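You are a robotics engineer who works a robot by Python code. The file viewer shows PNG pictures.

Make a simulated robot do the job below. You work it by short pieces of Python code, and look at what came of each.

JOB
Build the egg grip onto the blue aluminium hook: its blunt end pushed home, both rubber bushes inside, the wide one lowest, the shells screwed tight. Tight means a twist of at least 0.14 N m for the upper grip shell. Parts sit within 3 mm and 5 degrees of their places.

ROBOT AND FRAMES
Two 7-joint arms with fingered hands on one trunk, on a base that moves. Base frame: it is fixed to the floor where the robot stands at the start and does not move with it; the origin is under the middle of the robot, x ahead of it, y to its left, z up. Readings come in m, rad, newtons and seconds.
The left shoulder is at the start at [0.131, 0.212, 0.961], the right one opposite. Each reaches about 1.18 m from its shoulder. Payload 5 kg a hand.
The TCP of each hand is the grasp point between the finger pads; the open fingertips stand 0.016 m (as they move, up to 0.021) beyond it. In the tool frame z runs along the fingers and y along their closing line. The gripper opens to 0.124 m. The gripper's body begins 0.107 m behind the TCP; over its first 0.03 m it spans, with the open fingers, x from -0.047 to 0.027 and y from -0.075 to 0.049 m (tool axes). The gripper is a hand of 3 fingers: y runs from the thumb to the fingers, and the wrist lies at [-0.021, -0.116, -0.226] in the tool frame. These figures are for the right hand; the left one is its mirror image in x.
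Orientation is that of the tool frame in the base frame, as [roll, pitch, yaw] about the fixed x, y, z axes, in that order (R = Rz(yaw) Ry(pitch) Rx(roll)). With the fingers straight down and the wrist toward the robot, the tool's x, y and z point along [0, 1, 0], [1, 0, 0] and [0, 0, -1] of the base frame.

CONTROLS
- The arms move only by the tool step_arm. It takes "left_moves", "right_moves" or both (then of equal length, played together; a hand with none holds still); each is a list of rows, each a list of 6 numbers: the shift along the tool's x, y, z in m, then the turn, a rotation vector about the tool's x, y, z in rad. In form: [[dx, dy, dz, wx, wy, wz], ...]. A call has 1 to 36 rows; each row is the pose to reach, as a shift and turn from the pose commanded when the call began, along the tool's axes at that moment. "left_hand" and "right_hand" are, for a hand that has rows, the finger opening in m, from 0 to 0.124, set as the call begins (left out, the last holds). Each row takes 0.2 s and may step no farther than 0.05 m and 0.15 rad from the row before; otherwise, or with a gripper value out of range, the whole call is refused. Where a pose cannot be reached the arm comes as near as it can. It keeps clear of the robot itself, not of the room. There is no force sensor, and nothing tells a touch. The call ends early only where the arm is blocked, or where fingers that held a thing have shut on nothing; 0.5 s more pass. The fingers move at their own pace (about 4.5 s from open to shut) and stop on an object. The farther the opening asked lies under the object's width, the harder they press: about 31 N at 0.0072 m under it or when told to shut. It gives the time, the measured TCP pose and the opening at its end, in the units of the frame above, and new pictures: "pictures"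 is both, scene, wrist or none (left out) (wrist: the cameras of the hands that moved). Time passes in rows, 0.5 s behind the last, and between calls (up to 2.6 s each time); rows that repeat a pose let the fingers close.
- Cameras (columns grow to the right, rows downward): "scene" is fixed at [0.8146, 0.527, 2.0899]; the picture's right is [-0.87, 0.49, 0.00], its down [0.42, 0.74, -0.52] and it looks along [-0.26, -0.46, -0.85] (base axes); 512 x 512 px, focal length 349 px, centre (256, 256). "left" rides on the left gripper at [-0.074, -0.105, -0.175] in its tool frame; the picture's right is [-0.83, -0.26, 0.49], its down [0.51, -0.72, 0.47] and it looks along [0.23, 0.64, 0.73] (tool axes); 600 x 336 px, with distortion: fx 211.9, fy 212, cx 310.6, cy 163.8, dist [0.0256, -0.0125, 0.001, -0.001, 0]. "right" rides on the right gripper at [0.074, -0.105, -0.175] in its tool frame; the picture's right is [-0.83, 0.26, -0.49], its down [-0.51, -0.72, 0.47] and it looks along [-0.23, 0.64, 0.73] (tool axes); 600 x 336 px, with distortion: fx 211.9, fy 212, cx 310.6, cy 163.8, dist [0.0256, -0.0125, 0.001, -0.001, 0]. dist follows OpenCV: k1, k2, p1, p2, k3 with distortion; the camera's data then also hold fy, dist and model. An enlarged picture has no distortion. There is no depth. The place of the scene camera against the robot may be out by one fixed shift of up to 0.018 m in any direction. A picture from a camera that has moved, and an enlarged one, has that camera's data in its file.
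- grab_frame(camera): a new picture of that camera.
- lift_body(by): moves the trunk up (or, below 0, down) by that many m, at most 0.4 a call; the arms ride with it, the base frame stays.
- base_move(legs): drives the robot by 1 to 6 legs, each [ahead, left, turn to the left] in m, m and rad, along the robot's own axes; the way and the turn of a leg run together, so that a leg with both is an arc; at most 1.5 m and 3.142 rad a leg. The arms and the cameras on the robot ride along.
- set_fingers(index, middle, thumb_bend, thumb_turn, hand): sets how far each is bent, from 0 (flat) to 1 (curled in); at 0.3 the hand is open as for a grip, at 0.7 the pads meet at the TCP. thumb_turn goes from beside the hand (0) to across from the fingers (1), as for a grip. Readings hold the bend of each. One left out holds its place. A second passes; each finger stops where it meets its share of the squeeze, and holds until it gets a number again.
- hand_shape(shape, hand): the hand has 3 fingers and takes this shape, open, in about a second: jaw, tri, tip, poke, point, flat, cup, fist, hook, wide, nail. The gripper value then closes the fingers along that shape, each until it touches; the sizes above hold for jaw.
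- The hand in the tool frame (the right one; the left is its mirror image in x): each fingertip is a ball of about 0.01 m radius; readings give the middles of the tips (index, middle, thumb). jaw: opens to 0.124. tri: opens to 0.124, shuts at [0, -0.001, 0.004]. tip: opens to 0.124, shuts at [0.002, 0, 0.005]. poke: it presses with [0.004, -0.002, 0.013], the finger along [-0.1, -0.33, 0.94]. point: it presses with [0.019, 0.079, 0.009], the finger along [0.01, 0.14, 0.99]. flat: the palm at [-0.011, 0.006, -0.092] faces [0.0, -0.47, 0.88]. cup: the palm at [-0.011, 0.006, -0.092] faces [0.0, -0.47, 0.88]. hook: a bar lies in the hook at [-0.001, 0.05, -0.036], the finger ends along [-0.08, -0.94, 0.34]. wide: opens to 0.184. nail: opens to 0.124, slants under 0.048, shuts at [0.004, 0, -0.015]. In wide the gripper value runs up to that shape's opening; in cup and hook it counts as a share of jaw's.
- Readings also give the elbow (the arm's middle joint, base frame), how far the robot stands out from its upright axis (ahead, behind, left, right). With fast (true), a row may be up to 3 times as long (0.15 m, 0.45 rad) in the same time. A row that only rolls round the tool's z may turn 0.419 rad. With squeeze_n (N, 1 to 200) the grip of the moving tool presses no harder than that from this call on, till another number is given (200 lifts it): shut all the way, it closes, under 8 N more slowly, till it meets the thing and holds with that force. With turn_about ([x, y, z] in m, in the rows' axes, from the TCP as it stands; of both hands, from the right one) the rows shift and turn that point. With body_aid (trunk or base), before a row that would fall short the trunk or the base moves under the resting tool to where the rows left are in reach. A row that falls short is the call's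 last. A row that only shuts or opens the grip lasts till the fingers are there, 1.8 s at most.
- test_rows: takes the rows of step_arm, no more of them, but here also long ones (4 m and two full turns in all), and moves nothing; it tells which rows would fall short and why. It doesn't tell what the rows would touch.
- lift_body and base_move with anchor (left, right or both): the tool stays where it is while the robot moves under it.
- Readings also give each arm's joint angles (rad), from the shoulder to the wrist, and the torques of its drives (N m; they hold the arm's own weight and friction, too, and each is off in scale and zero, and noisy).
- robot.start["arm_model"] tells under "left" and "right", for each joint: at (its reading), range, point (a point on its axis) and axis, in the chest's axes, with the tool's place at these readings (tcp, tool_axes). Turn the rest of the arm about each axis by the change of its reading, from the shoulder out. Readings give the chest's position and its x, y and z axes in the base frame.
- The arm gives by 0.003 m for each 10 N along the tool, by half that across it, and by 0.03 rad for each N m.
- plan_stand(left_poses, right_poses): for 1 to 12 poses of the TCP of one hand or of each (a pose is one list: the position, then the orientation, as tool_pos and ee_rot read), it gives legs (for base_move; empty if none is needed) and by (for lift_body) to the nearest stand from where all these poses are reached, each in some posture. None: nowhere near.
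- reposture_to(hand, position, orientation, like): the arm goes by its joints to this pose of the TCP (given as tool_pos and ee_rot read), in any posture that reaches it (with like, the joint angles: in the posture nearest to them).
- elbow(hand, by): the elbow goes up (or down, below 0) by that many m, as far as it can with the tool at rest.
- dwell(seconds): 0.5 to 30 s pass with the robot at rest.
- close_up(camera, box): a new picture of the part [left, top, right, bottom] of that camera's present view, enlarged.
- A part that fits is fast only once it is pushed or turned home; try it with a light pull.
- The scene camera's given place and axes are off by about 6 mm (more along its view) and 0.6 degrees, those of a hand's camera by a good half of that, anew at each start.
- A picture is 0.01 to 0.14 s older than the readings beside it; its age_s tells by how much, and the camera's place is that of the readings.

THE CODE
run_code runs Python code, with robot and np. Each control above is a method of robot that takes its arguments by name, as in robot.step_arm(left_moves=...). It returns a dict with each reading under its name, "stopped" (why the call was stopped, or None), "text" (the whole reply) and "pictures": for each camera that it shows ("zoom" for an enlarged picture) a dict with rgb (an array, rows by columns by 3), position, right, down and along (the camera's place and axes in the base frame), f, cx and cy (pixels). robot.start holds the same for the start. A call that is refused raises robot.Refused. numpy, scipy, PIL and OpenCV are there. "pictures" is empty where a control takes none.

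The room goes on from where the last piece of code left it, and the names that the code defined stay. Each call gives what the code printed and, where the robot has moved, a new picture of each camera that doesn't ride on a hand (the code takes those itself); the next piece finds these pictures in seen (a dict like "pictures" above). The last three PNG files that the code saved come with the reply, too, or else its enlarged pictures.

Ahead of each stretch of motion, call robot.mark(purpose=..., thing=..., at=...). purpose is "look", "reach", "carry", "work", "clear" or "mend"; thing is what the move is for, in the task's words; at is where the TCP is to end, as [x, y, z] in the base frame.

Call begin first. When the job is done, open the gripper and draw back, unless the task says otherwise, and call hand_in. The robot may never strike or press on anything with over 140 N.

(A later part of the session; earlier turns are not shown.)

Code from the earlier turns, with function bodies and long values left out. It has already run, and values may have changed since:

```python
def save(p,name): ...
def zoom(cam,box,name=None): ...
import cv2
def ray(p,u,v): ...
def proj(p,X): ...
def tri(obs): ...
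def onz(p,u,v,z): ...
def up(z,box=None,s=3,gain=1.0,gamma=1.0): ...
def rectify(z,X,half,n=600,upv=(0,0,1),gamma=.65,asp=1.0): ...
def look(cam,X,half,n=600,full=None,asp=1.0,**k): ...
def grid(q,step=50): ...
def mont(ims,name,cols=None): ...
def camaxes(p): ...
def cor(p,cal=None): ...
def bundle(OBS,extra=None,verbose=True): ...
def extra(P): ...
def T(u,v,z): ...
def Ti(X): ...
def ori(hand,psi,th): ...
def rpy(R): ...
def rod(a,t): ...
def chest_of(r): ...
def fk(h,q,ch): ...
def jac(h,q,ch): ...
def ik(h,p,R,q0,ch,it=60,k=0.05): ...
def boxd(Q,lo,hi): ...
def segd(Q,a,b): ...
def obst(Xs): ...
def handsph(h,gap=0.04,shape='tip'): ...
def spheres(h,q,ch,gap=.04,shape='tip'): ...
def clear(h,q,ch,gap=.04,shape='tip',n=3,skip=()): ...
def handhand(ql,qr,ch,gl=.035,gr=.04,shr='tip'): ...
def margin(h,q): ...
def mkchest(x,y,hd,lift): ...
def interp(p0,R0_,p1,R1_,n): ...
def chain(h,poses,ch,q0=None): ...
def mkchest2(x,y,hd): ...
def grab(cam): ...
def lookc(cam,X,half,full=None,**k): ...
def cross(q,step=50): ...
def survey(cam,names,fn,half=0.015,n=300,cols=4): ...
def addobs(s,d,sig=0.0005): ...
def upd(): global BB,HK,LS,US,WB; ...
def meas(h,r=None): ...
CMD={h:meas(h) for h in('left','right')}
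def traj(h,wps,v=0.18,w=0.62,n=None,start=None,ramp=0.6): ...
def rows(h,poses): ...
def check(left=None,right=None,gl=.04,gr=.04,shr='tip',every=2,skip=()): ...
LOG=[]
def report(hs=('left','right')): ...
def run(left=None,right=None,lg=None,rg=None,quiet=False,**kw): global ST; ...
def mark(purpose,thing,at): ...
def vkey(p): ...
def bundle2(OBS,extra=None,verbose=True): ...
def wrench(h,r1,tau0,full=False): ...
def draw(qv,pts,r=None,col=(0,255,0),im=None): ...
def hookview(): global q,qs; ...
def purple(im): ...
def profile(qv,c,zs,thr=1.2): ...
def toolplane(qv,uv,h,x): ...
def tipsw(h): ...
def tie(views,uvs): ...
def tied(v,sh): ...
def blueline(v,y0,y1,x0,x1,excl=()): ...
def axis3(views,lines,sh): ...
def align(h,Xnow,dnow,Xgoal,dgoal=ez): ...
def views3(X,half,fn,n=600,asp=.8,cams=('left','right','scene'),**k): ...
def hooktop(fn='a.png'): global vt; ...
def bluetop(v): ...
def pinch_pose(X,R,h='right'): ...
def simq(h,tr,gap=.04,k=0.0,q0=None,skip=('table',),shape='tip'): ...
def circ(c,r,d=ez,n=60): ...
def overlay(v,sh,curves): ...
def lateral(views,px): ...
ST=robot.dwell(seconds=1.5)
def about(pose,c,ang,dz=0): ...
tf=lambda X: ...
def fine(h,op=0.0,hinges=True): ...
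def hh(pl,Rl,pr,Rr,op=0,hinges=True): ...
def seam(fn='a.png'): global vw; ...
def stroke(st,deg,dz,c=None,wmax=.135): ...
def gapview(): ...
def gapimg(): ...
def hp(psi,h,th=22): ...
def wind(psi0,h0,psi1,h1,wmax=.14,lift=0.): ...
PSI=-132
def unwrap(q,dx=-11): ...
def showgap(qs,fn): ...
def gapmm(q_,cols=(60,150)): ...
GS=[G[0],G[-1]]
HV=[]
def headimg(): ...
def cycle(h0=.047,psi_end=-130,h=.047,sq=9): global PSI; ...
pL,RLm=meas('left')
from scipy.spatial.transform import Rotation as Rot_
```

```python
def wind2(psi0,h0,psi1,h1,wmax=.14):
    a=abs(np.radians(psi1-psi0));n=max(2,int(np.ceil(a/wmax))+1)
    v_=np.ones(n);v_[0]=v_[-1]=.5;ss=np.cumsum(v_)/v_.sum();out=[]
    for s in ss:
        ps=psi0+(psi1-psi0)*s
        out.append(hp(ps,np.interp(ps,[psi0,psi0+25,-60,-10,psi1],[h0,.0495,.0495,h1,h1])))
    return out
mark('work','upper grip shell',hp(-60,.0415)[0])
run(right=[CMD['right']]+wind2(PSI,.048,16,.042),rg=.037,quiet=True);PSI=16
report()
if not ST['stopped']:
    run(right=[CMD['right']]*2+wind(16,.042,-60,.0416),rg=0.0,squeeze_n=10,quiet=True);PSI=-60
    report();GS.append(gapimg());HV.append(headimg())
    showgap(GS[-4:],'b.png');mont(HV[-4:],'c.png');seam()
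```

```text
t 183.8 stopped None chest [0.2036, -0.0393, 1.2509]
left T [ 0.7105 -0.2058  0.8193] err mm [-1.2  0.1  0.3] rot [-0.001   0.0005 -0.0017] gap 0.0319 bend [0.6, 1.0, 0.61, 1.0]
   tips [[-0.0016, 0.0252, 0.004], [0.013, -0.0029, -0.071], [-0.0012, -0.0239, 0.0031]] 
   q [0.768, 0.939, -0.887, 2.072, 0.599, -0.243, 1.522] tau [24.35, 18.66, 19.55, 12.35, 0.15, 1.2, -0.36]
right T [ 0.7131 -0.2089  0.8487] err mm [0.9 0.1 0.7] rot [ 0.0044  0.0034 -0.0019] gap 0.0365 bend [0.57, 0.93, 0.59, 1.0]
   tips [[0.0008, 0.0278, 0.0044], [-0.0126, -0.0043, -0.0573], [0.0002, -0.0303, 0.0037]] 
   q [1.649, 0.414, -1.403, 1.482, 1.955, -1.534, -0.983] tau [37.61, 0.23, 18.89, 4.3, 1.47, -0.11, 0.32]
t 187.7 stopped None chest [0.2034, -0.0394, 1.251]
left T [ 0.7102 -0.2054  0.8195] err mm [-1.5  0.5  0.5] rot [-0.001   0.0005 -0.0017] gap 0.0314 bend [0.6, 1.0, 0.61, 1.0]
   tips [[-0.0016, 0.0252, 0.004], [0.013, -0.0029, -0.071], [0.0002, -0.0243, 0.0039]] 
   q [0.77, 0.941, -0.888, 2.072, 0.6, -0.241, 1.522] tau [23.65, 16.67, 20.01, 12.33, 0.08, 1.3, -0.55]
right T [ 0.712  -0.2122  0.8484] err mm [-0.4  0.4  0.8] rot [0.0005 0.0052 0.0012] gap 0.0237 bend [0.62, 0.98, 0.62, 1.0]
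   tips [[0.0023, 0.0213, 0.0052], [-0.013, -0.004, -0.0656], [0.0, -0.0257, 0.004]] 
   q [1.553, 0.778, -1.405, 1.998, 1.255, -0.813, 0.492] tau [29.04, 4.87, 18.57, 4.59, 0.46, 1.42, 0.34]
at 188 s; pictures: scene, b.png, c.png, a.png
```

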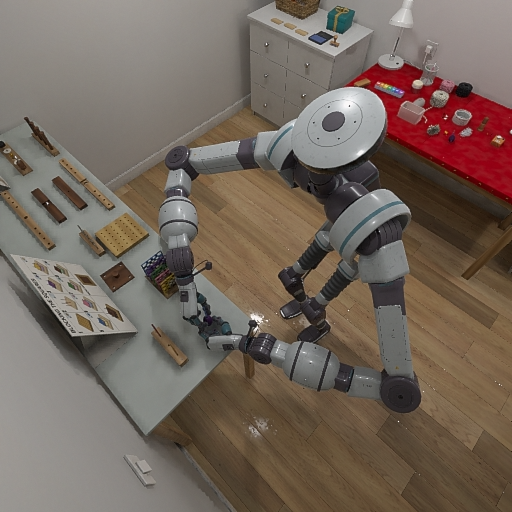

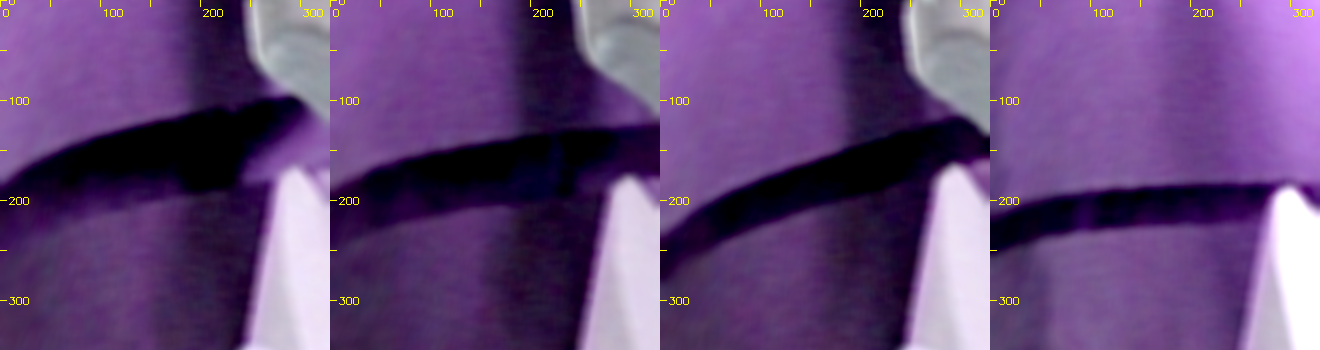

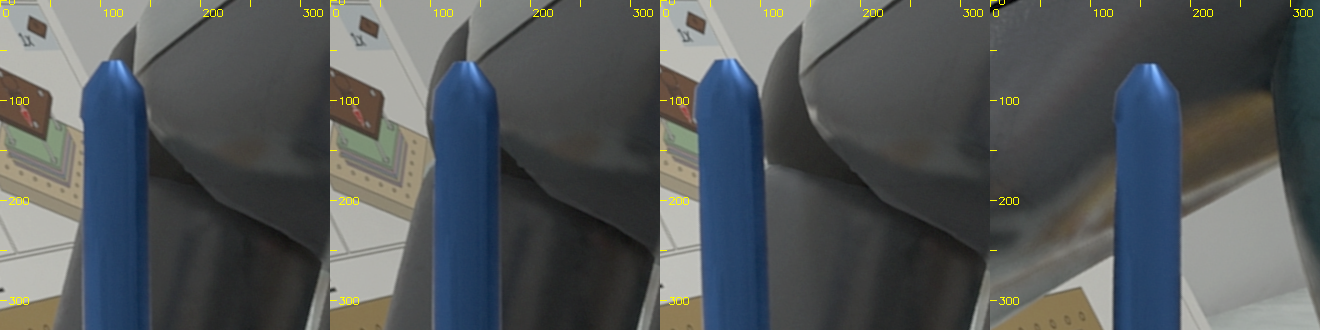

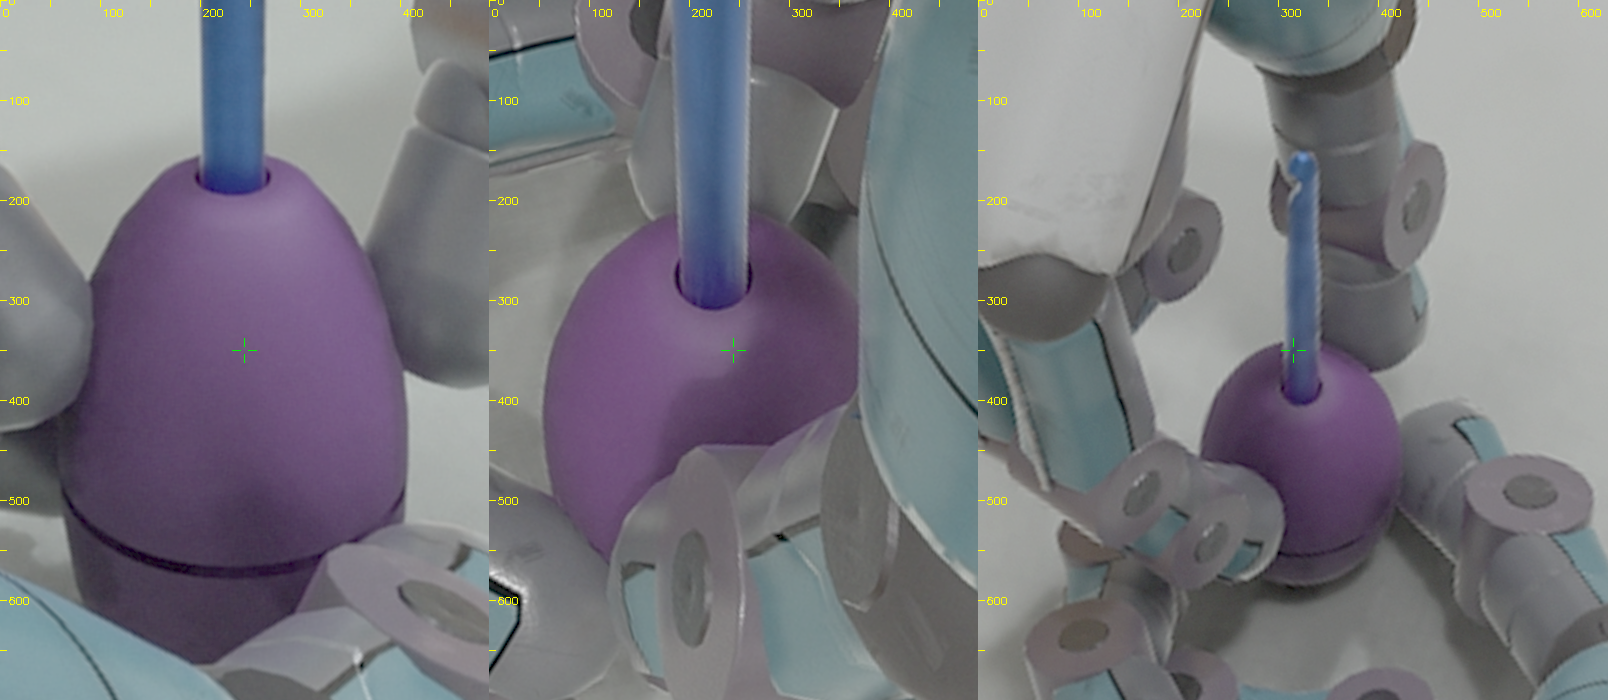

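```python
def cyc2(h0,h,psi_end=-60,sq=10,op=.037):
    global PSI
    run(right=[CMD['right']]+wind(PSI,h0+.0015,16,h),rg=op,quiet=True);PSI=16
    if ST['stopped']:CMD['right']=meas('right');return False
    run(right=[CMD['right']]*2+wind(16,h,psi_end,h-.0003),rg=0.0,squeeze_n=sq,quiet=True);PSI=psi_end
    if ST['stopped']:CMD['right']=meas('right');return False
    report();GS.append(gapimg());HV.append(headimg());return .029<ST['left_finger_gap']<.036 and ST['right_finger_gap']>.02
ok=cyc2(.0416,.0418)
if ok: ok=cyc2(.0415,.0416)
print(ok)
showgap(GS[-4:],'b.png');mont(HV[-4:],'c.png');seam()
```

```text
t 195.0 stopped None chest [0.203, -0.0402, 1.2522]
left T [ 0.7103 -0.2054  0.8196] err mm [-1.4  0.5  0.6] rot [-0.0021  0.0003 -0.0006] gap 0.0315 bend [0.6, 1.0, 0.61, 1.0]
   tips [[-0.0016, 0.0252, 0.004], [0.013, -0.0029, -0.071], [-0.0015, -0.0242, 0.003]] 
   q [0.768, 0.941, -0.89, 2.068, 0.6, -0.239, 1.522] tau [22.55, 14.52, 19.51, 13.62, -0.05, 1.16, -0.47]
right T [ 0.7115 -0.2133  0.8484] err mm [-0.9 -0.7  0.9] rot [-0.0061  0.0046 -0.0027] gap 0.025 bend [0.62, 1.0, 0.63, 1.0]
   tips [[0.0022, 0.0209, 0.0048], [-0.0121, -0.0032, -0.0711], [-0.0007, -0.0227, 0.0041]] 
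   q [1.585, 0.78, -1.449, 2.0, 1.244, -0.791, 0.517] tau [30.44, 4.84, 19.16, 4.8, 0.47, 1.53, 0.12]
t 202.7 stopped None chest [0.2031, -0.0393, 1.2514]
left T [ 0.7101 -0.2053  0.8199] err mm [-1.6  0.6  0.9] rot [-0.0021  0.0003 -0.0006] gap 0.0312 bend [0.6, 1.0, 0.62, 1.0]
   tips [[-0.0016, 0.0252, 0.004], [0.013, -0.0029, -0.071], [0.0009, -0.0237, 0.0038]] 
   q [0.768, 0.941, -0.89, 2.07, 0.6, -0.239, 1.522] tau [22.88, 16.94, 19.55, 12.05, -0.06, 1.08, -0.52]
right T [ 0.7123 -0.2139  0.8488] err mm [-0.  -1.3  1.5] rot [-0.0034  0.0019 -0.0022] gap 0.0251 bend [0.62, 1.0, 0.61, 1.0]
   tips [[0.0027, 0.0197, 0.0046], [-0.0126, -0.0018, -0.0712], [0.0009, -0.0244, 0.0023]] 
   q [1.627, 0.784, -1.501, 1.998, 1.255, -0.757, 0.525] tau [29.31, 3.64, 18.65, 4.22, 0.5, 1.51, 0.39]
True
at 203 s; pictures: scene, b.png, c.png, a.png
```

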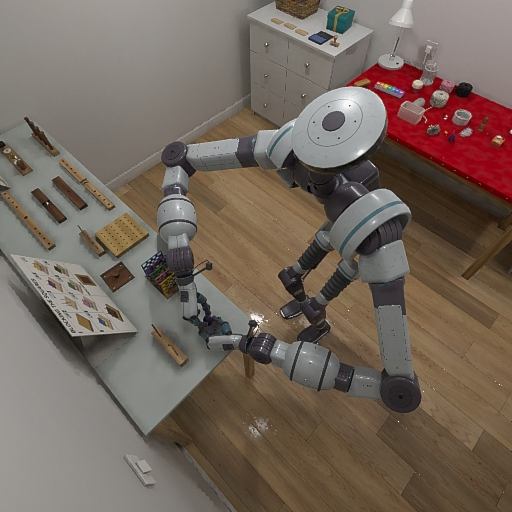

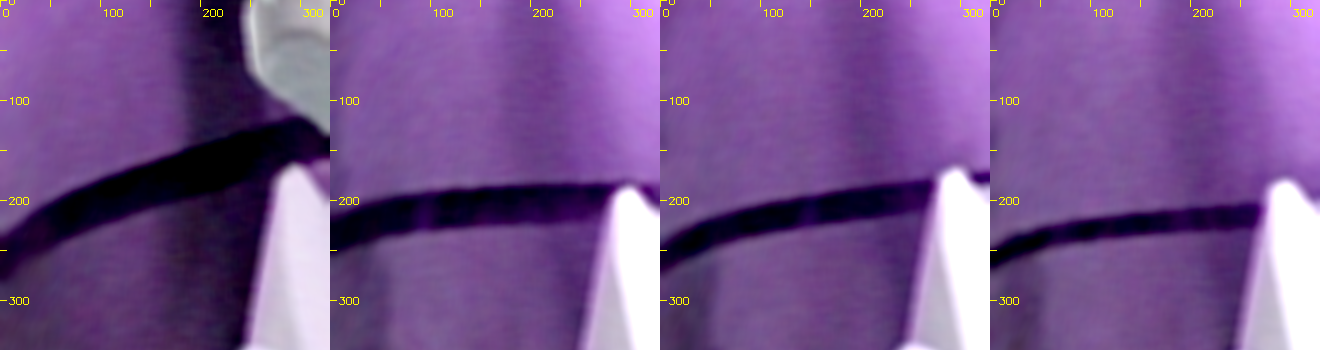

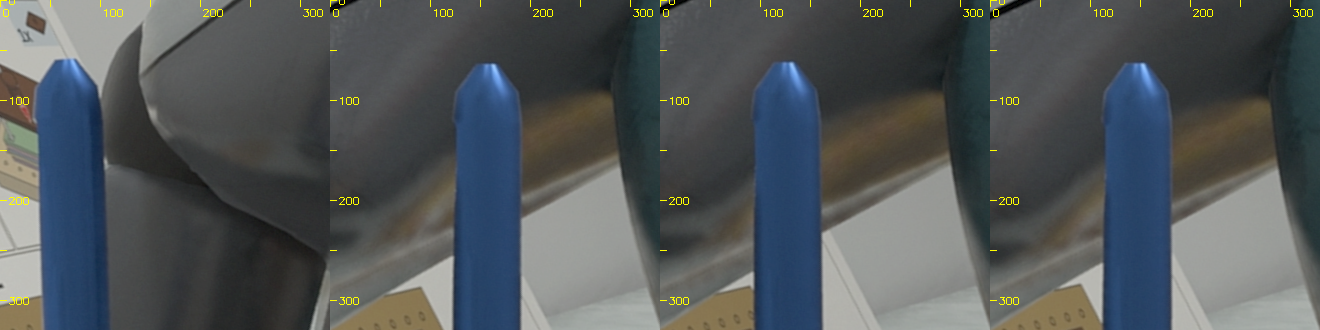

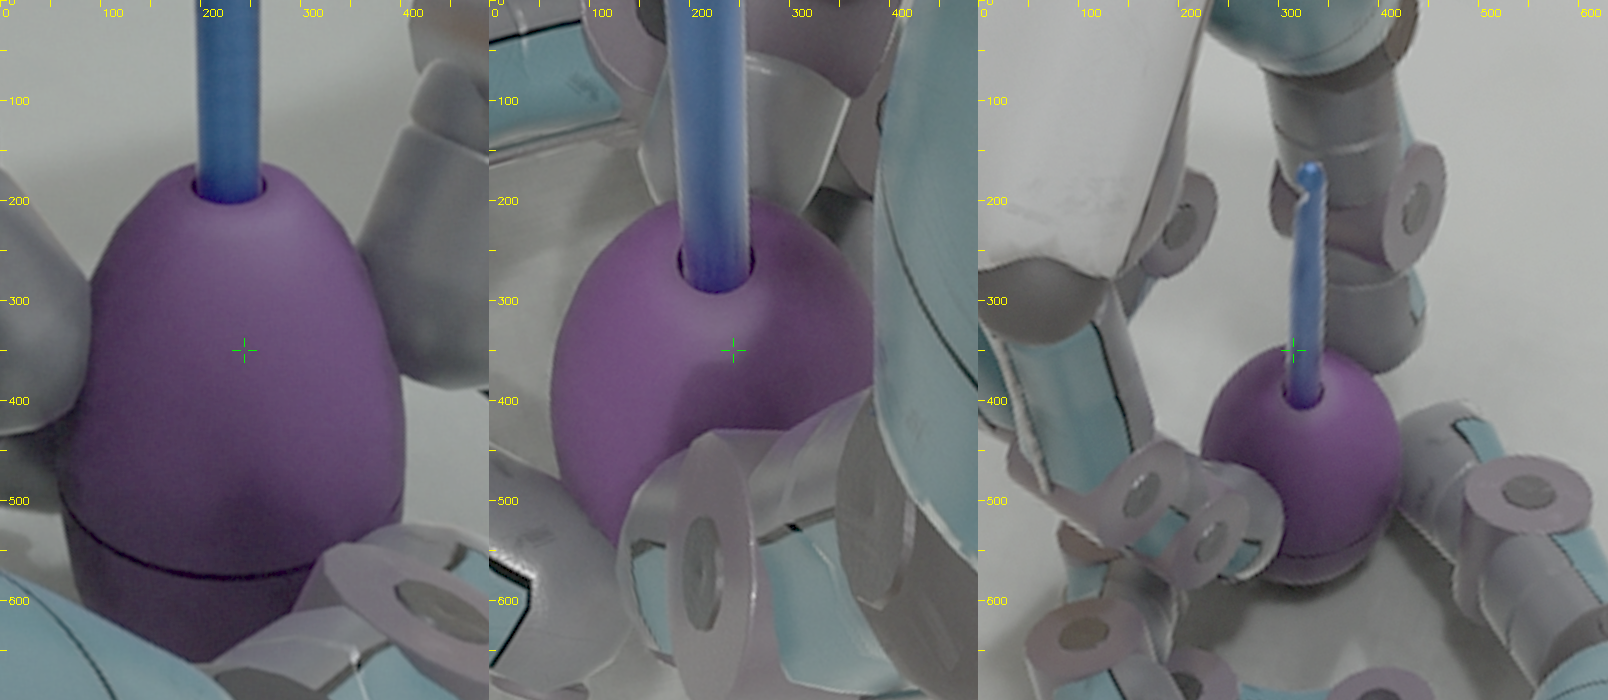

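```python
def gapmm(q):
    U,Z=unwrap(q);G=(U.astype(float)/255)**(1/.45);G=G[...,0]+G[...,2];w=[]
    for c in range(90,171,10):
        g=G[:,c-3:c+4].mean(1);i=130+np.argmin(cv2.blur(g[:,None],(1,7))[130:290,0])
        a=g[max(0,i-55):i-40].mean();b=g[i+40:i+55].mean();bg=np.r_[np.full(40,a),np.full(40,b)]
        w.append(np.clip(1-g[i-40:i+40]/bg,-1,1).sum()/25)
    return np.median(w)
print([round(gapmm(q),2) for q in GS[-4:]])
print([j['range'] for j in robot.start['arm_model']['right']['joints']] if 'joints' in robot.start['arm_model']['right'] else robot.start['arm_model']['right'].get('range'))
ok=cyc2(.0413,.0412)
print(round(gapmm(GS[-1]),2))
if ok and gapmm(GS[-1])<gapmm(GS[-2])-.1: ok=cyc2(.0409,.041);print(round(gapmm(GS[-1]),2))
print(ok, LOG[-2][1]['right_joint angles'])
showgap(GS[-4:],'b.png');mont(HV[-4:],'c.png');seam()
```

```text
[np.float64(1.44), np.float64(1.22), np.float64(1.02), np.float64(0.7)]
[[-1.15192, 2.96706], [-0.40143, 2.56563], [-2.56563, 2.56563], [0.03491, 2.51327], [-2.86234, 2.86234], [-2.00713, 2.00713], [-3.00197, 3.00197]]
t 210.4 stopped None chest [0.2041, -0.0392, 1.2508]
left T [ 0.7099 -0.2057  0.8198] err mm [-1.8  0.2  0.8] rot [-0.0042  0.0001 -0.0028] gap 0.0299 bend [0.59, 1.0, 0.62, 1.0]
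   tips [[-0.001, 0.0251, 0.0042], [0.013, -0.0029, -0.071], [0.0009, -0.0237, 0.0038]] 
   q [0.768, 0.941, -0.888, 2.072, 0.599, -0.241, 1.522] tau [22.85, 17.49, 20.35, 10.68, -0.18, 0.76, -0.61]
right T [ 0.7128 -0.2133  0.8487] err mm [ 0.4 -0.7  1.8] rot [-0.0013  0.0063  0.002 ] gap 0.0248 bend [0.62, 0.97, 0.61, 1.0]
   tips [[0.0015, 0.0209, 0.0052], [-0.0117, -0.0045, -0.0654], [-0.0002, -0.0245, 0.0028]] 
   q [1.662, 0.785, -1.538, 1.997, 1.274, -0.735, 0.529] tau [29.62, 5.46, 18.38, 4.69, 0.41, 1.15, 0.16]
0.46
t 217.9 stopped None chest [0.2034, -0.0397, 1.251]
left T [ 0.7095 -0.2052  0.8197] err mm [-2.2  0.7  0.7] rot [-0.0042  0.0001 -0.0028] gap 0.0293 bend [0.59, 1.0, 0.62, 1.0]
   tips [[-0.001, 0.0251, 0.0042], [0.013, -0.0029, -0.071], [0.0005, -0.0232, 0.0036]] 
   q [0.768, 0.941, -0.888, 2.072, 0.599, -0.239, 1.522] tau [22.33, 17.92, 19.62, 11.05, 0.0, 0.84, -0.65]
right T [ 0.7129 -0.2123  0.8471] err mm [0.5 0.4 0.4] rot [-0.0011 -0.      0.0037] gap 0.026 bend [0.63, 1.0, 0.6, 1.0]
   tips [[0.0027, 0.0199, 0.0049], [-0.0131, -0.0028, -0.0708], [-0.0011, -0.025, 0.0033]] 
   q [1.695, 0.784, -1.585, 1.998, 1.267, -0.705, 0.546] tau [31.05, 3.21, 19.75, 5.2, 0.8, 1.57, 0.3]
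0.25
True [1.707, 0.419, -1.494, 1.478, 2.016, -1.484, -1.009]
at 218 s; pictures: scene, b.png, c.png, a.png
```

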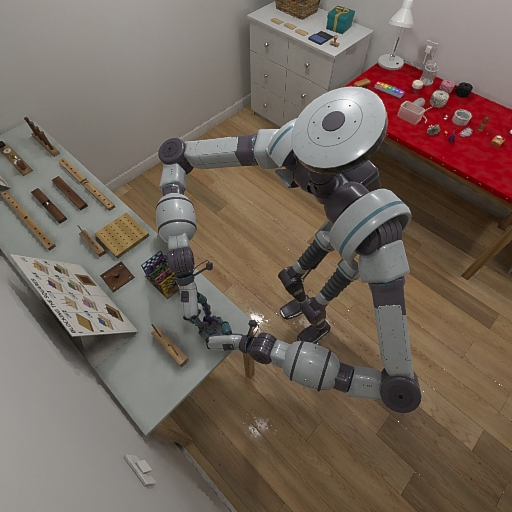

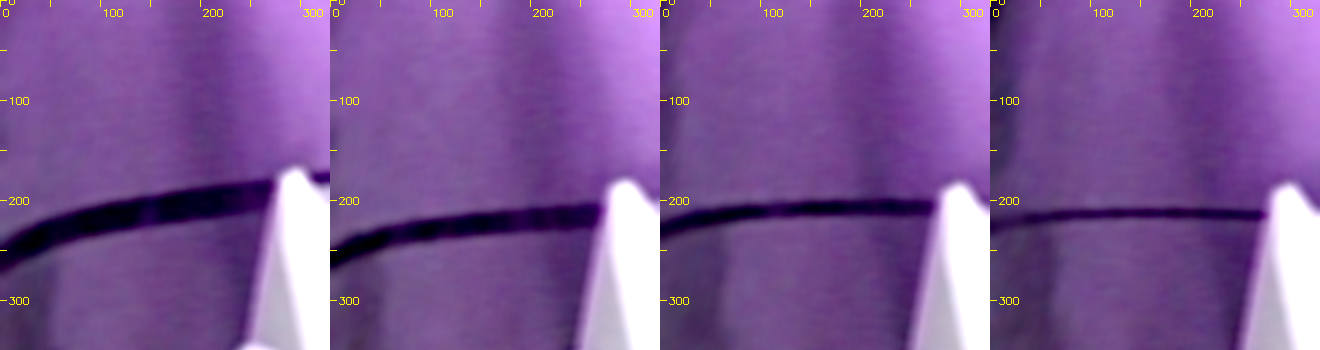

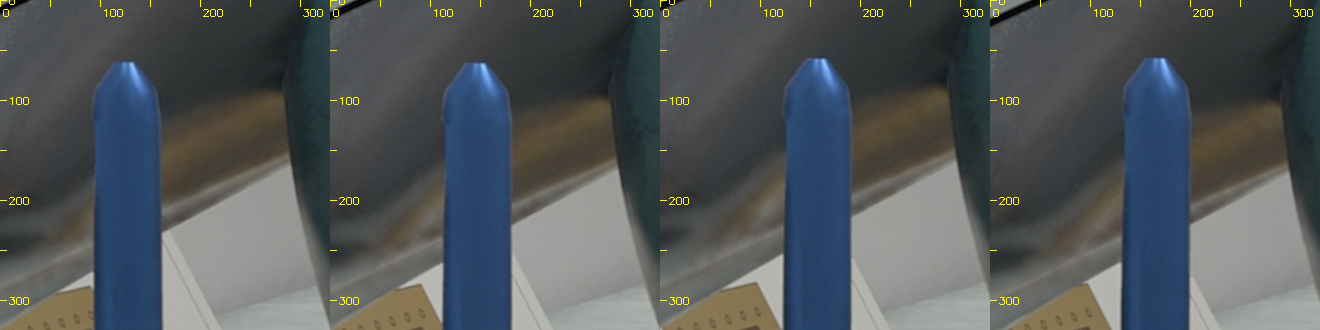

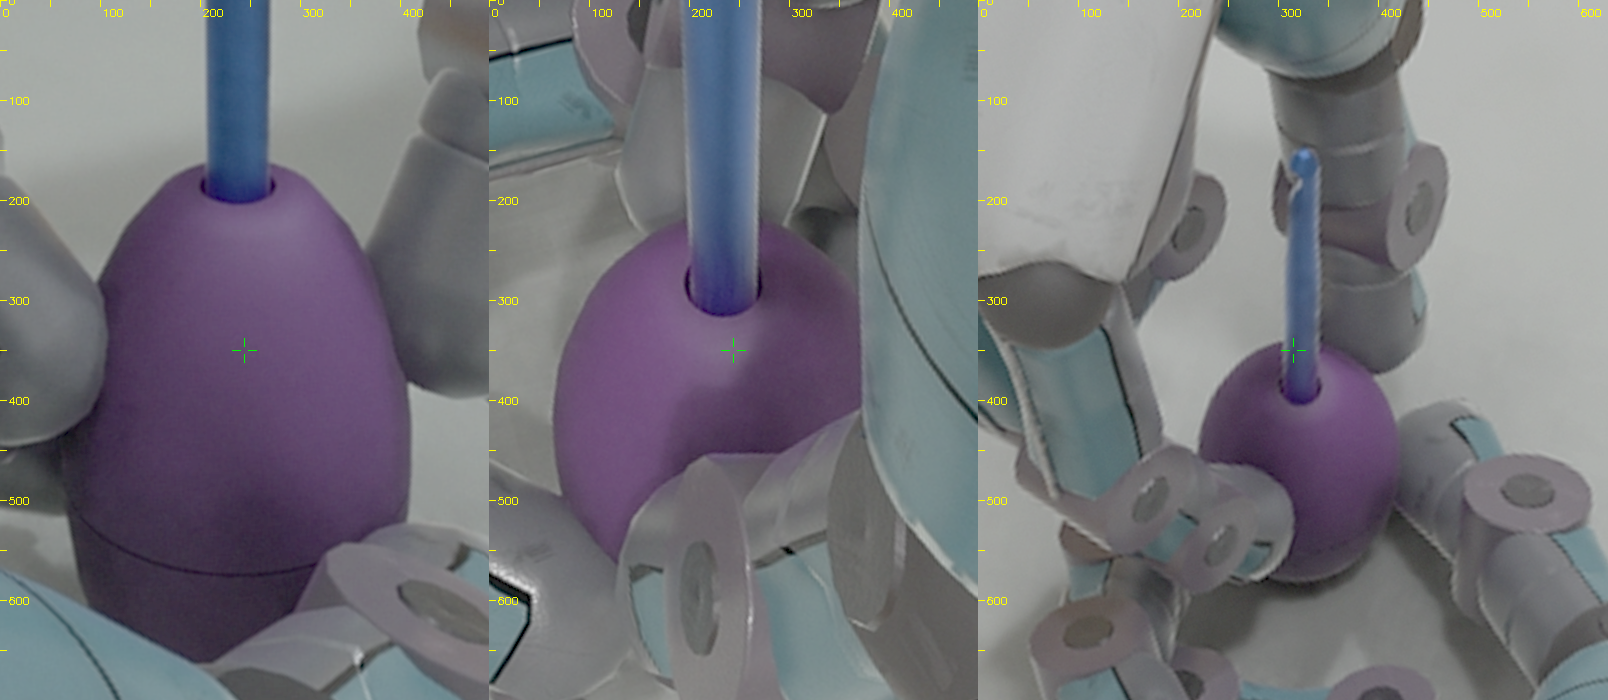

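```python
g=robot.grab_frame(camera='left');print(g.keys());print(g['text'][:600])
g2=robot.test_rows(right_moves=[[0,0,0,0,0,0]]);print(g2.keys());print(g2['text'][:300])
pL,RLm=meas('left')
for op in (0,.005):
  for h in (.031,.033,.035,.037):
    print(op,h,' '.join('%5.1f'%(1000*hh(pL,RLm,*hp(psi,h),op=op)[0]) for psi in (15,10,5,0,-10,-20,-30,-35,-40,-45,-50,-55,-60)))
print(len(LOG))
for i,(c,s) in enumerate(LOG):
    e=Ti(np.array(s['right_tool_pos'])-c['right'][0])*1000;el=Ti(np.array(s['left_tool_pos'])-c['left'][0])*1000
    print(i,s['clock'],np.round(Ti(c['right'][0]),4),np.round(e,1),s['right_finger_gap'],s['right_joint torques'],'|',np.round(el,1),s['left_finger_gap'],s['left_joint torques'][4:])
```

```text
0142 [18.12, 13.78, 14.43, 9.69, 0.04, 1.2, 0.0] | [-0.3  0.5 -0.3] 0.0313 [-0.06, 1.07, -0.29]
20 58.4 [ 0.7073 -0.2134  0.925 ] [-0.2  0.2 -1.5] 0.0033 [20.97, 13.42, 15.4, 11.71, 0.28, 1.88, 0.32] | [-0.8 -0.4 -0.2] 0.0313 [0.04, 0.65, -0.55]
21 59.3 [ 0.7081 -0.2134  0.9202] [-0.8  0.1  0.9] 0.0034 [17.63, 13.76, 13.61, 9.89, 0.03, 1.16, -0.08] | [-0.8 -0.4 -0.5] 0.0313 [0.1, 0.91, -0.5]
22 62.9 [ 0.715 -0.285  0.985] [-0.4  0.4 -0.2] 0.0483 [22.83, 12.75, 18.37, 5.63, -0.06, 1.18, 0.11] | [-0.7 -0.4 -0.6] 0.0318 [0.13, 0.87, -0.53]
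23 70.1 [ 0.8548 -0.5444  0.861 ] [1.  1.6 0.6] 0.0319 [33.05, 15.58, 19.37, 5.9, 0.7, 1.49, 0.19] | [-0.7 -0.4 -0.7] 0.032 [-0.09, 1.21, -0.43]
24 71.3 [ 0.8526 -0.5464  0.8194] [-1.3 -0.1  1. ] 0.0319 [32.5, 17.15, 19.76, 5.8, 0.67, 1.48, 0.28] | [-0.8 -0.4 -0.8] 0.032 [-0.05, 1.09, -0.43]
25 73.2 [ 0.8532 -0.5464  0.8194] [-0.4  0.4 -0.2] 0.0157 [32.48, 16.49, 19.98, 6.17, 0.74, 1.34, 0.33] | [-0.8 -0.5 -0.5] 0.0315 [-0.02, 0.97, -0.33]
26 77.1 [ 0.7099 -0.2125  0.9818] [-0.5  0.7  0.8] 0.0153 [27.64, 7.9, 17.05, 4.51, -0.12, 1.62, 0.24] | [-0.8 -0.5 -0.5] 0.0314 [-0.05, 1.12, -0.5]
27 77.9 [ 0.7112 -0.2147  0.9748] [0.  0.2 0.5] 0.0153 [26.97, 8.03, 17.32, 5.06, -0.16, 1.51, 0.26] | [-0.8 -0.5 -0.5] 0.0314 [-0.02, 0.93, -0.53]
28 79.8 [ 0.7105 -0.2153  0.9488] [-0.9 -0.7 -0.8] 0.0153 [27.2, 7.98, 16.97, 5.73, -0.3, 1.48, 0.23] | [-0.8 -0.4 -0.5] 0.0314 [-0.03, 1.01, -0.39]
29 82.4 [ 0.7109 -0.215   0.8483] [-0.2 -0.  -0.2] 0.0153 [25.95, 9.34, 16.89, 6.51, -0.17, 1.63, 0.22] | [-0.7 -0.4 -0.6] 0.0314 [0.03, 0.91, -0.59]
30 84.5 [ 0.7109 -0.215   0.8563] [-0.3 -0.1  0.2] 0.0278 [25.87, 9.07, 16.41, 7.01, -0.02, 1.44, 0.21] | [-0.8 -0.5 -0.5] 0.0314 [-0.15, 0.99, -0.48]
31 87.9 [ 0.8478 -0.4585  0.8377] [-0.1  0.2 -1.2] 0.0277 [33.31, 14.31, 19.16, 5.81, 0.91, 1.44, 0.36] | [-0.8 -0.4 -0.5] 0.0314 [0.05, 0.95, -0.38]
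32 89.2 [ 0.8486 -0.4594  0.8158] [-0.3 -1.4  0.9] 0.0218 [31.33, 12.91, 17.54, 6.27, 0.61, 0.99, 0.2] | [-0.9 -0.5 -0.5] 0.0314 [-0.16, 0.98, -0.49]
33 90.5 [ 0.8484 -0.4584  0.816 ] [0.1 0.  0.8] 0.0087 [31.55, 13.7, 18.2, 5.52, 0.59, 1.14, 0.16] | [-1.  -0.4 -0.4] 0.0314 [0.03, 1.0, -0.56]
34 92.0 [ 0.8484 -0.4584  0.841 ] [-0.6  0.  -1.4] 0.0 [32.81, 13.2, 20.15, 5.78, 0.91, 1.31, 0.11] | [-0.8 -0.5 -0.5] 0.0314 [-0.17, 1.04, -0.44]
35 93.7 [ 0.8474 -0.4591  0.8315] [-0.9  0.   0.8] 0.0204 [32.98, 15.87, 17.42, 7.58, 1.26, 0.74, 0.21] | [-0.9 -0.4 -0.3] 0.0319 [-0.15, 1.3, -0.58]
36 95.0 [ 0.8478 -0.4602  0.8106] [ 0.2 -1.7  2.7] 0.021 [30.34, 14.99, 13.64, 5.78, 0.37, 0.38, -0.02] | [-1.3 -0.4 -0.5] 0.0322 [0.02, 1.48, -0.31]
37 96.7 [ 0.8476 -0.4578  0.8109] [ 0.3 -1.   2.4] 0.0093 [30.29, 13.95, 15.2, 6.35, 0.69, 0.49, -0.15] | [-1.2 -0.4 -0.3] 0.0322 [-0.19, 1.18, -0.36]
38 97.9 [ 0.8476 -0.4578  0.8174] [ 0.4  0.5 -0.7] 0.0088 [33.27, 15.45, 17.1, 7.69, 1.49, 0.55, 0.15] | [-0.8 -0.5 -0.4] 0.0322 [-0.04, 1.29, -0.33]
39 104.3 [ 0.7081 -0.2163  0.9748] [ 0.9 -0.3  1.3] 0.0086 [25.2, 12.06, 17.51, 5.4, 0.3, 2.1, 0.03] | [-0.7 -0.4 -0.5] 0.0322 [-0.05, 1.36, -0.31]
40 105.4 [ 0.7093 -0.2155  0.9684] [1.6 0.3 1.4] 0.0086 [25.11, 12.27, 17.96, 6.49, 0.23, 2.12, 0.18] | [-0.8 -0.5 -0.5] 0.0322 [0.12, 1.38, -0.46]
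41 106.9 [ 0.7085 -0.2155  0.9524] [1.  0.3 0.8] 0.0086 [25.09, 12.87, 18.12, 6.3, 0.45, 2.01, 0.09] | [-0.8 -0.5 -0.5] 0.0322 [-0.03, 1.21, -0.54]
42 109.9 [ 0.7073 -0.2151  0.8499] [ 0.9 -0.3  1.1] 0.0086 [20.75, 14.02, 14.55, 9.31, -0.1, 1.62, 0.17] | [-0.8 -0.4 -0.6] 0.0322 [0.09, 1.19, -0.41]
43 110.7 [ 0.7073 -0.2151  0.8469] [ 0.7 -0.9  1.8] 0.0095 [18.79, 13.7, 12.86, 7.35, 0.07, 0.69, -0.09] | [-1.  -0.4 -0.5] 0.0322 [-0.26, 1.21, -0.4]
44 113.0 [ 0.735 -0.285  0.93 ] [0.8 0.6 0.7] 0.0416 [26.25, 13.12, 18.83, 5.55, -0.08, 1.76, 0.31] | [-0.9 -0.4 -0.1] 0.0313 [-0.01, 1.13, -0.6]
45 116.9 [ 1.0353 -0.2039  0.8532] [ 0.3 -0.   0.4] 0.0418 [42.29, -0.27, 16.79, 5.87, 0.43, 1.73, 0.34] | [-0.9 -1.   0.1] 0.0413 [0.16, 1.36, -0.4]
46 118.6 [ 1.0344 -0.2057  0.8162] [ 1.8 -0.9  1.3] 0.0429 [41.41, -1.3, 15.99, 7.1, 0.34, 1.42, 0.18] | [-2.  -0.9 -0.3] 0.0328 [0.11, 1.45, -0.55]
47 120.6 [ 1.034  -0.2057  0.8154] [ 1.  -1.2  2.2] 0.0225 [39.95, -0.61, 14.81, 6.31, 0.25, 1.36, 0.14] | [-2.2 -0.9 -0.1] 0.0328 [0.16, 1.46, -0.45]
48 121.8 [ 1.034  -0.2057  0.8224] [-0.9 -0.2 -0.2] 0.0218 [42.94, -0.53, 16.74, 6.97, 0.43, 1.45, 0.43] | [-1.6 -0.9 -0.3] 0.0328 [0.2, 1.45, -0.44]
49 126.9 [ 0.7131 -0.2094  0.9799] [-0.4  1.1 -0.6] 0.0233 [34.39, 3.73, 19.58, 3.67, 1.02, 1.06, 0.23] | [-1.7 -0.8 -0.5] 0.033 [0.09, 1.41, -0.61]
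50 128.3 [ 0.716  -0.2113  0.9484] [ 1.   0.  -1.4] 0.0233 [34.31, 4.8, 19.6, 4.57, 0.97, 1.25, 0.26] | [-1.8 -1.  -0.4] 0.033 [0.08, 1.53, -0.48]
51 129.9 [ 0.7153 -0.2096  0.9284] [ 0.3 -1.1  1.1] 0.0233 [32.17, 4.96, 18.97, 5.15, 0.85, 1.22, 0.16] | [-1.7 -1.  -0.4] 0.033 [0.03, 1.52, -0.56]
52 132.6 [ 0.7119 -0.2071  0.8541] [2.2 0.9 0.2] 0.0233 [36.77, 0.54, 18.05, 6.19, 1.45, -0.07, 0.35] | [-1.8 -0.8 -0.3] 0.0325 [0.12, 1.39, -0.53]
53 133.7 [ 0.7119 -0.2071  0.8471] [ 0.6 -1.   1.4] 0.0239 [35.17, 0.97, 17.38, 4.64, 1.06, -0.11, 0.2] | [-1.9 -0.8 -0.2] 0.0325 [0.19, 1.45, -0.43]
54 136.2 [ 0.7142 -0.2118  0.8459] [ 0.5 -1.1  1.8] 0.0229 [27.37, 7.18, 15.11, 5.27, 0.28, 0.96, 0.21] | [-1.9 -0.6 -0.3] 0.0324 [0.13, 1.48, -0.49]
55 139.9 [ 0.7122 -0.2089  0.8535] [ 0.8  0.9 -1.3] 0.0391 [36.84, 0.35, 18.11, 5.42, 1.44, -0.09, 0.23] | [-1.5 -0.8 -0.3] 0.0324 [0.18, 1.54, -0.33]
56 145.6 [ 0.7091 -0.2137  0.853 ] [ 0.6 -0.4  1.5] 0.0269 [24.41, 3.0, 13.41, 7.83, -0.64, 0.79, 0.26] | [-1.7 -0.8 -0.3] 0.0325 [0.24, 1.36, -0.41]
57 150.6 [ 0.7122 -0.2089  0.853 ] [ 1.8 -0.4  0.5] 0.0357 [37.23, 0.92, 17.88, 5.42, 1.32, 0.01, 0.24] | [-1.5 -0.8 -0.3] 0.0325 [0.12, 1.53, -0.51]
58 156.3 [ 0.7092 -0.2137  0.8525] [-0.9 -0.2  0.2] 0.0234 [26.13, 3.2, 14.07, 7.26, -0.84, 0.61, 0.34] | [-1.4 -0.8 -0.2] 0.0325 [0.18, 1.37, -0.41]
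59 161.8 [ 0.7122 -0.2089  0.853 ] [-0.6 -1.1  1.1] 0.0327 [37.39, 0.61, 18.73, 4.64, 1.41, -0.04, 0.23] | [-1.5 -0.8 -0.1] 0.0326 [0.23, 1.36, -0.46]
60 167.3 [ 0.7092 -0.2137  0.8525] [ 0.4 -0.7  1.5] 0.0235 [24.6, 3.46, 14.33, 6.6, -0.82, 0.63, 0.26] | [-1.4 -0.8 -0.2] 0.0329 [0.24, 1.58, -0.4]
61 172.8 [ 0.7122 -0.2089  0.8525] [ 1.   1.2 -0.3] 0.0318 [37.61, 0.15, 18.53, 4.41, 1.4, -0.17, 0.17] | [-1.6 -0.7 -0. ] 0.0308 [0.11, 1.26, -0.46]
62 178.2 [ 0.7092 -0.2137  0.852 ] [-0.8 -0.2  1.1] 0.0212 [26.77, 2.79, 15.24, 7.06, -0.98, 0.93, 0.35] | [-1.3  0.3  0.6] 0.0328 [0.12, 1.22, -0.47]
63 183.8 [ 0.7123 -0.209   0.848 ] [0.9 0.1 0.7] 0.0365 [37.61, 0.23, 18.89, 4.3, 1.47, -0.11, 0.32] | [-1.2  0.1  0.3] 0.0319 [0.15, 1.2, -0.36]
64 187.7 [ 0.7124 -0.2126  0.8476] [-0.4  0.4  0.8] 0.0237 [29.04, 4.87, 18.57, 4.59, 0.46, 1.42, 0.34] | [-1.5  0.5  0.5] 0.0314 [0.08, 1.3, -0.55]
65 191.4 [ 0.7123 -0.209   0.8478] [ 0.7 -0.4 -0.7] 0.036 [37.2, -0.63, 19.27, 4.35, 1.37, 0.05, 0.21] | [-1.3  0.1  0.3] 0.0315 [0.16, 1.11, -0.49]
66 195.0 [ 0.7124 -0.2126  0.8475] [-0.9 -0.7  0.9] 0.025 [30.44, 4.84, 19.16, 4.8, 0.47, 1.53, 0.12] | [-1.4  0.5  0.6] 0.0315 [-0.05, 1.16, -0.47]
67 198.7 [ 0.7123 -0.209   0.8476] [ 1.6 -0.6 -0.2] 0.0383 [36.93, 0.96, 19.36, 4.03, 1.4, -0.1, 0.33] | [-1.5  0.   0.4] 0.0312 [0.13, 0.83, -0.46]
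68 202.7 [ 0.7124 -0.2126  0.8473] [-0.  -1.3  1.5] 0.0251 [29.31, 3.64, 18.65, 4.22, 0.5, 1.51, 0.39] | [-1.6  0.6  0.9] 0.0312 [-0.06, 1.08, -0.52]
69 206.4 [ 0.7123 -0.209   0.8472] [ 0.7 -1.   0.7] 0.0384 [38.61, 1.25, 18.82, 3.97, 1.34, -0.03, 0.34] | [-1.6  0.1  0.8] 0.0299 [0.11, 0.86, -0.51]
70 210.4 [ 0.7124 -0.2126  0.8469] [ 0.4 -0.7  1.8] 0.0248 [29.62, 5.46, 18.38, 4.69, 0.41, 1.15, 0.16] | [-1.8  0.2  0.8] 0.0299 [-0.18, 0.76, -0.61]
71 214.0 [ 0.7123 -0.209   0.847 ] [-0.2  0.4 -0.9] 0.0376 [38.11, 0.63, 19.14, 4.09, 1.39, -0.32, 0.31] | [-1.6  0.   0.7] 0.0299 [-0.06, 0.79, -0.47]
72 217.9 [ 0.7124 -0.2126  0.8467] [0.5 0.4 0.4] 0.026 [31.05, 3.21, 19.75, 5.2, 0.8, 1.57, 0.3] | [-2.2  0.7  0.7] 0.0293 [0.0, 0.84, -0.65]
at 218 s; pictures: scene
```

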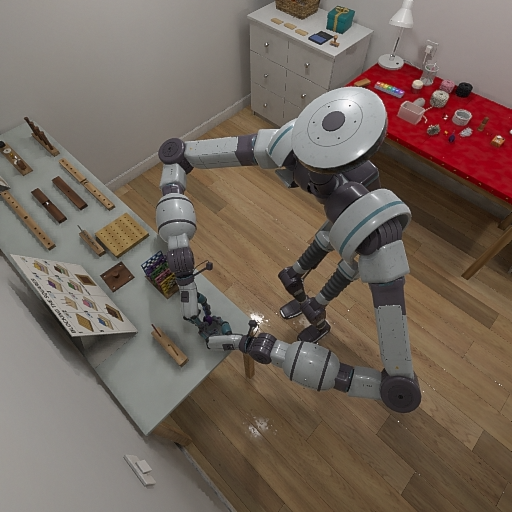

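```python
print(g.keys());print(g['text'][:600])
print(g2.keys());print(g2['text'][:300])
for op in (0,.005):
  for h in (.031,.033,.035,.037):
    print(op,h,' '.join('%5.1f'%(1000*hh(pL,RLm,*hp(psi,h),op=op)[0]) for psi in (15,10,5,0,-10,-20,-30,-35,-40,-45,-50,-55,-60)))
for i,(c,s) in enumerate(LOG[:22]):
    if i<11: continue
    e=Ti(np.array(s['right_tool_pos'])-c['right'][0])*1000
    print(i,s['clock'],np.round(Ti(c['right'][0]),4),np.round(e,1),s['right_finger_gap'],s['right_shape'],s['right_joint torques'],s['left_finger_gap'])
```

```text
dict_keys(['stopped', 'text', 'taken', 'pictures'])
taken
dict_keys(['stopped', 'text', 'every row is in reach', 'right fingertips at the last pose, as now bent (base frame)', 'pictures'])
every row is in reach
right fingertips at the last pose, as now bent (base frame): [[0.754, 0.01, 0.843], [0.769, -0.036, 0.908], [0.726, -0.025, 0.844]]
0 0.031   2.3   4.6   5.8   3.2   1.2   4.0   5.0   2.9   0.8  -1.5  -2.4  -2.9  -5.2
0 0.033   2.6   4.8   6.8   4.7   3.1   6.0   5.2   3.1   1.2  -0.2  -0.9  -2.0  -4.1
0 0.035   3.2   5.4   7.6   6.4   5.1   7.9   5.8   3.1   1.5   0.1   0.7  -1.4  -3.5
0 0.037   3.7   5.8   7.9   7.6   6.7   9.9   6.3   3.4   2.0   1.2   1.5  -0.6  -2.5
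0.005 0.031   1.9   4.7   4.8   3.2   1.2   4.0   4.1   0.5  -1.1  -2.8  -4.4  -4.1  -5.6
0.005 0.033   2.0   4.8   6.5   4.7   3.1   6.0   4.3   0.9  -1.1  -3.5  -2.6  -2.7  -4.8
0.005 0.035   2.2   4.9   7.5   6.4   5.1   6.9   5.0   1.6  -1.6  -2.6  -1.1  -1.6  -4.1
0.005 0.037   2.2   4.9   7.5   7.2   6.7   7.5   5.9   2.0  -1.0  -1.5  -1.4  -1.2  -3.8
11 43.1 [ 0.8639 -0.2431  0.9667] [ 0.6 -0.8 -0.7] 0.001 jaw [25.55, -3.67, 10.73, 10.64, -1.31, 0.63, 0.05] 0.03
12 46.6 [ 0.7093 -0.2119  0.98  ] [-1.   0.2  0.8] 0.0015 jaw [20.0, 14.45, 14.56, 8.89, -0.05, 1.23, 0.2] 0.03
13 48.2 [ 0.7103 -0.218   0.9521] [ 0.7 -0.2  1. ] 0.0014 jaw [19.43, 14.94, 13.84, 9.36, -0.03, 1.15, 0.07] 0.0302
14 49.5 [ 0.7083 -0.217   0.9378] [ 0.4 -1.   1.4] 0.0024 jaw [18.96, 14.54, 14.75, 10.05, 0.01, 1.22, 0.14] 0.031
15 50.6 [ 0.7077 -0.2168  0.9287] [1.  0.4 1.2] 0.0024 jaw [18.74, 13.71, 13.87, 10.0, -0.02, 1.31, 0.14] 0.031
16 52.0 [ 0.7077 -0.2168  0.9192] [0.  0.9 3.9] 0.0 jaw [14.84, 14.5, 10.57, 7.72, 0.07, 0.53, -0.15] 0.031
17 53.1 [ 0.7077 -0.2168  0.9147] [ 0.1 -0.6  1.1] 0.0 jaw [17.29, 13.7, 11.62, 9.8, -0.16, 1.32, 0.01] 0.0312
18 55.2 [ 0.7079 -0.2046  0.9219] [ 0.7 -0.1 -1. ] 0.0142 jaw [19.35, 14.31, 13.95, 9.34, 0.04, 1.14, 0.02] 0.0312
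19 56.3 [ 0.7073 -0.2134  0.921 ] [-0.7 -0.9 -1.1] 0.0142 jaw [18.12, 13.78, 14.43, 9.69, 0.04, 1.2, 0.0] 0.0313
20 58.4 [ 0.7073 -0.2134  0.925 ] [-0.2  0.2 -1.5] 0.0033 jaw [20.97, 13.42, 15.4, 11.71, 0.28, 1.88, 0.32] 0.0313
21 59.3 [ 0.7081 -0.2134  0.9202] [-0.8  0.1  0.9] 0.0034 jaw [17.63, 13.76, 13.61, 9.89, 0.03, 1.16, -0.08] 0.0313
at 218 s; pictures: none, as the robot has not moved
```

```python
ok=cyc2(.0407,.0405,psi_end=-58)
print(ok,round(gapmm(GS[-1]),2))
showgap(GS[-4:],'b.png');mont(HV[-4:],'c.png');seam()
```

```text
t 225.5 stopped None chest [0.2031, -0.0399, 1.2513]
left T [ 0.7091 -0.2052  0.8197] err mm [-2.6  0.8  0.7] rot [-0.0042  0.0001 -0.0058] gap 0.0296 bend [0.59, 1.0, 0.62, 1.0]
   tips [[-0.0018, 0.0251, 0.0049], [0.013, -0.0029, -0.071], [0.0002, -0.0232, 0.0029]] 
   q [0.773, 0.942, -0.895, 2.07, 0.604, -0.236, 1.52] tau [23.97, 17.9, 19.61, 10.54, -0.12, 0.63, -0.48]
right T [ 0.7127 -0.2115  0.8479] err mm [0.3 1.1 1.7] rot [0.0007 0.0065 0.0047] gap 0.0253 bend [0.63, 1.0, 0.61, 1.0]
   tips [[0.0021, 0.0206, 0.0053], [-0.0122, -0.0032, -0.0696], [-0.0018, -0.0254, 0.0032]] 
   q [1.74, 0.778, -1.637, 1.981, 1.34, -0.675, 0.482] tau [29.86, 3.04, 19.39, 4.16, 0.53, 1.32, 0.41]
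True 0.06
at 225 s; pictures: scene, b.png, c.png, a.png
```

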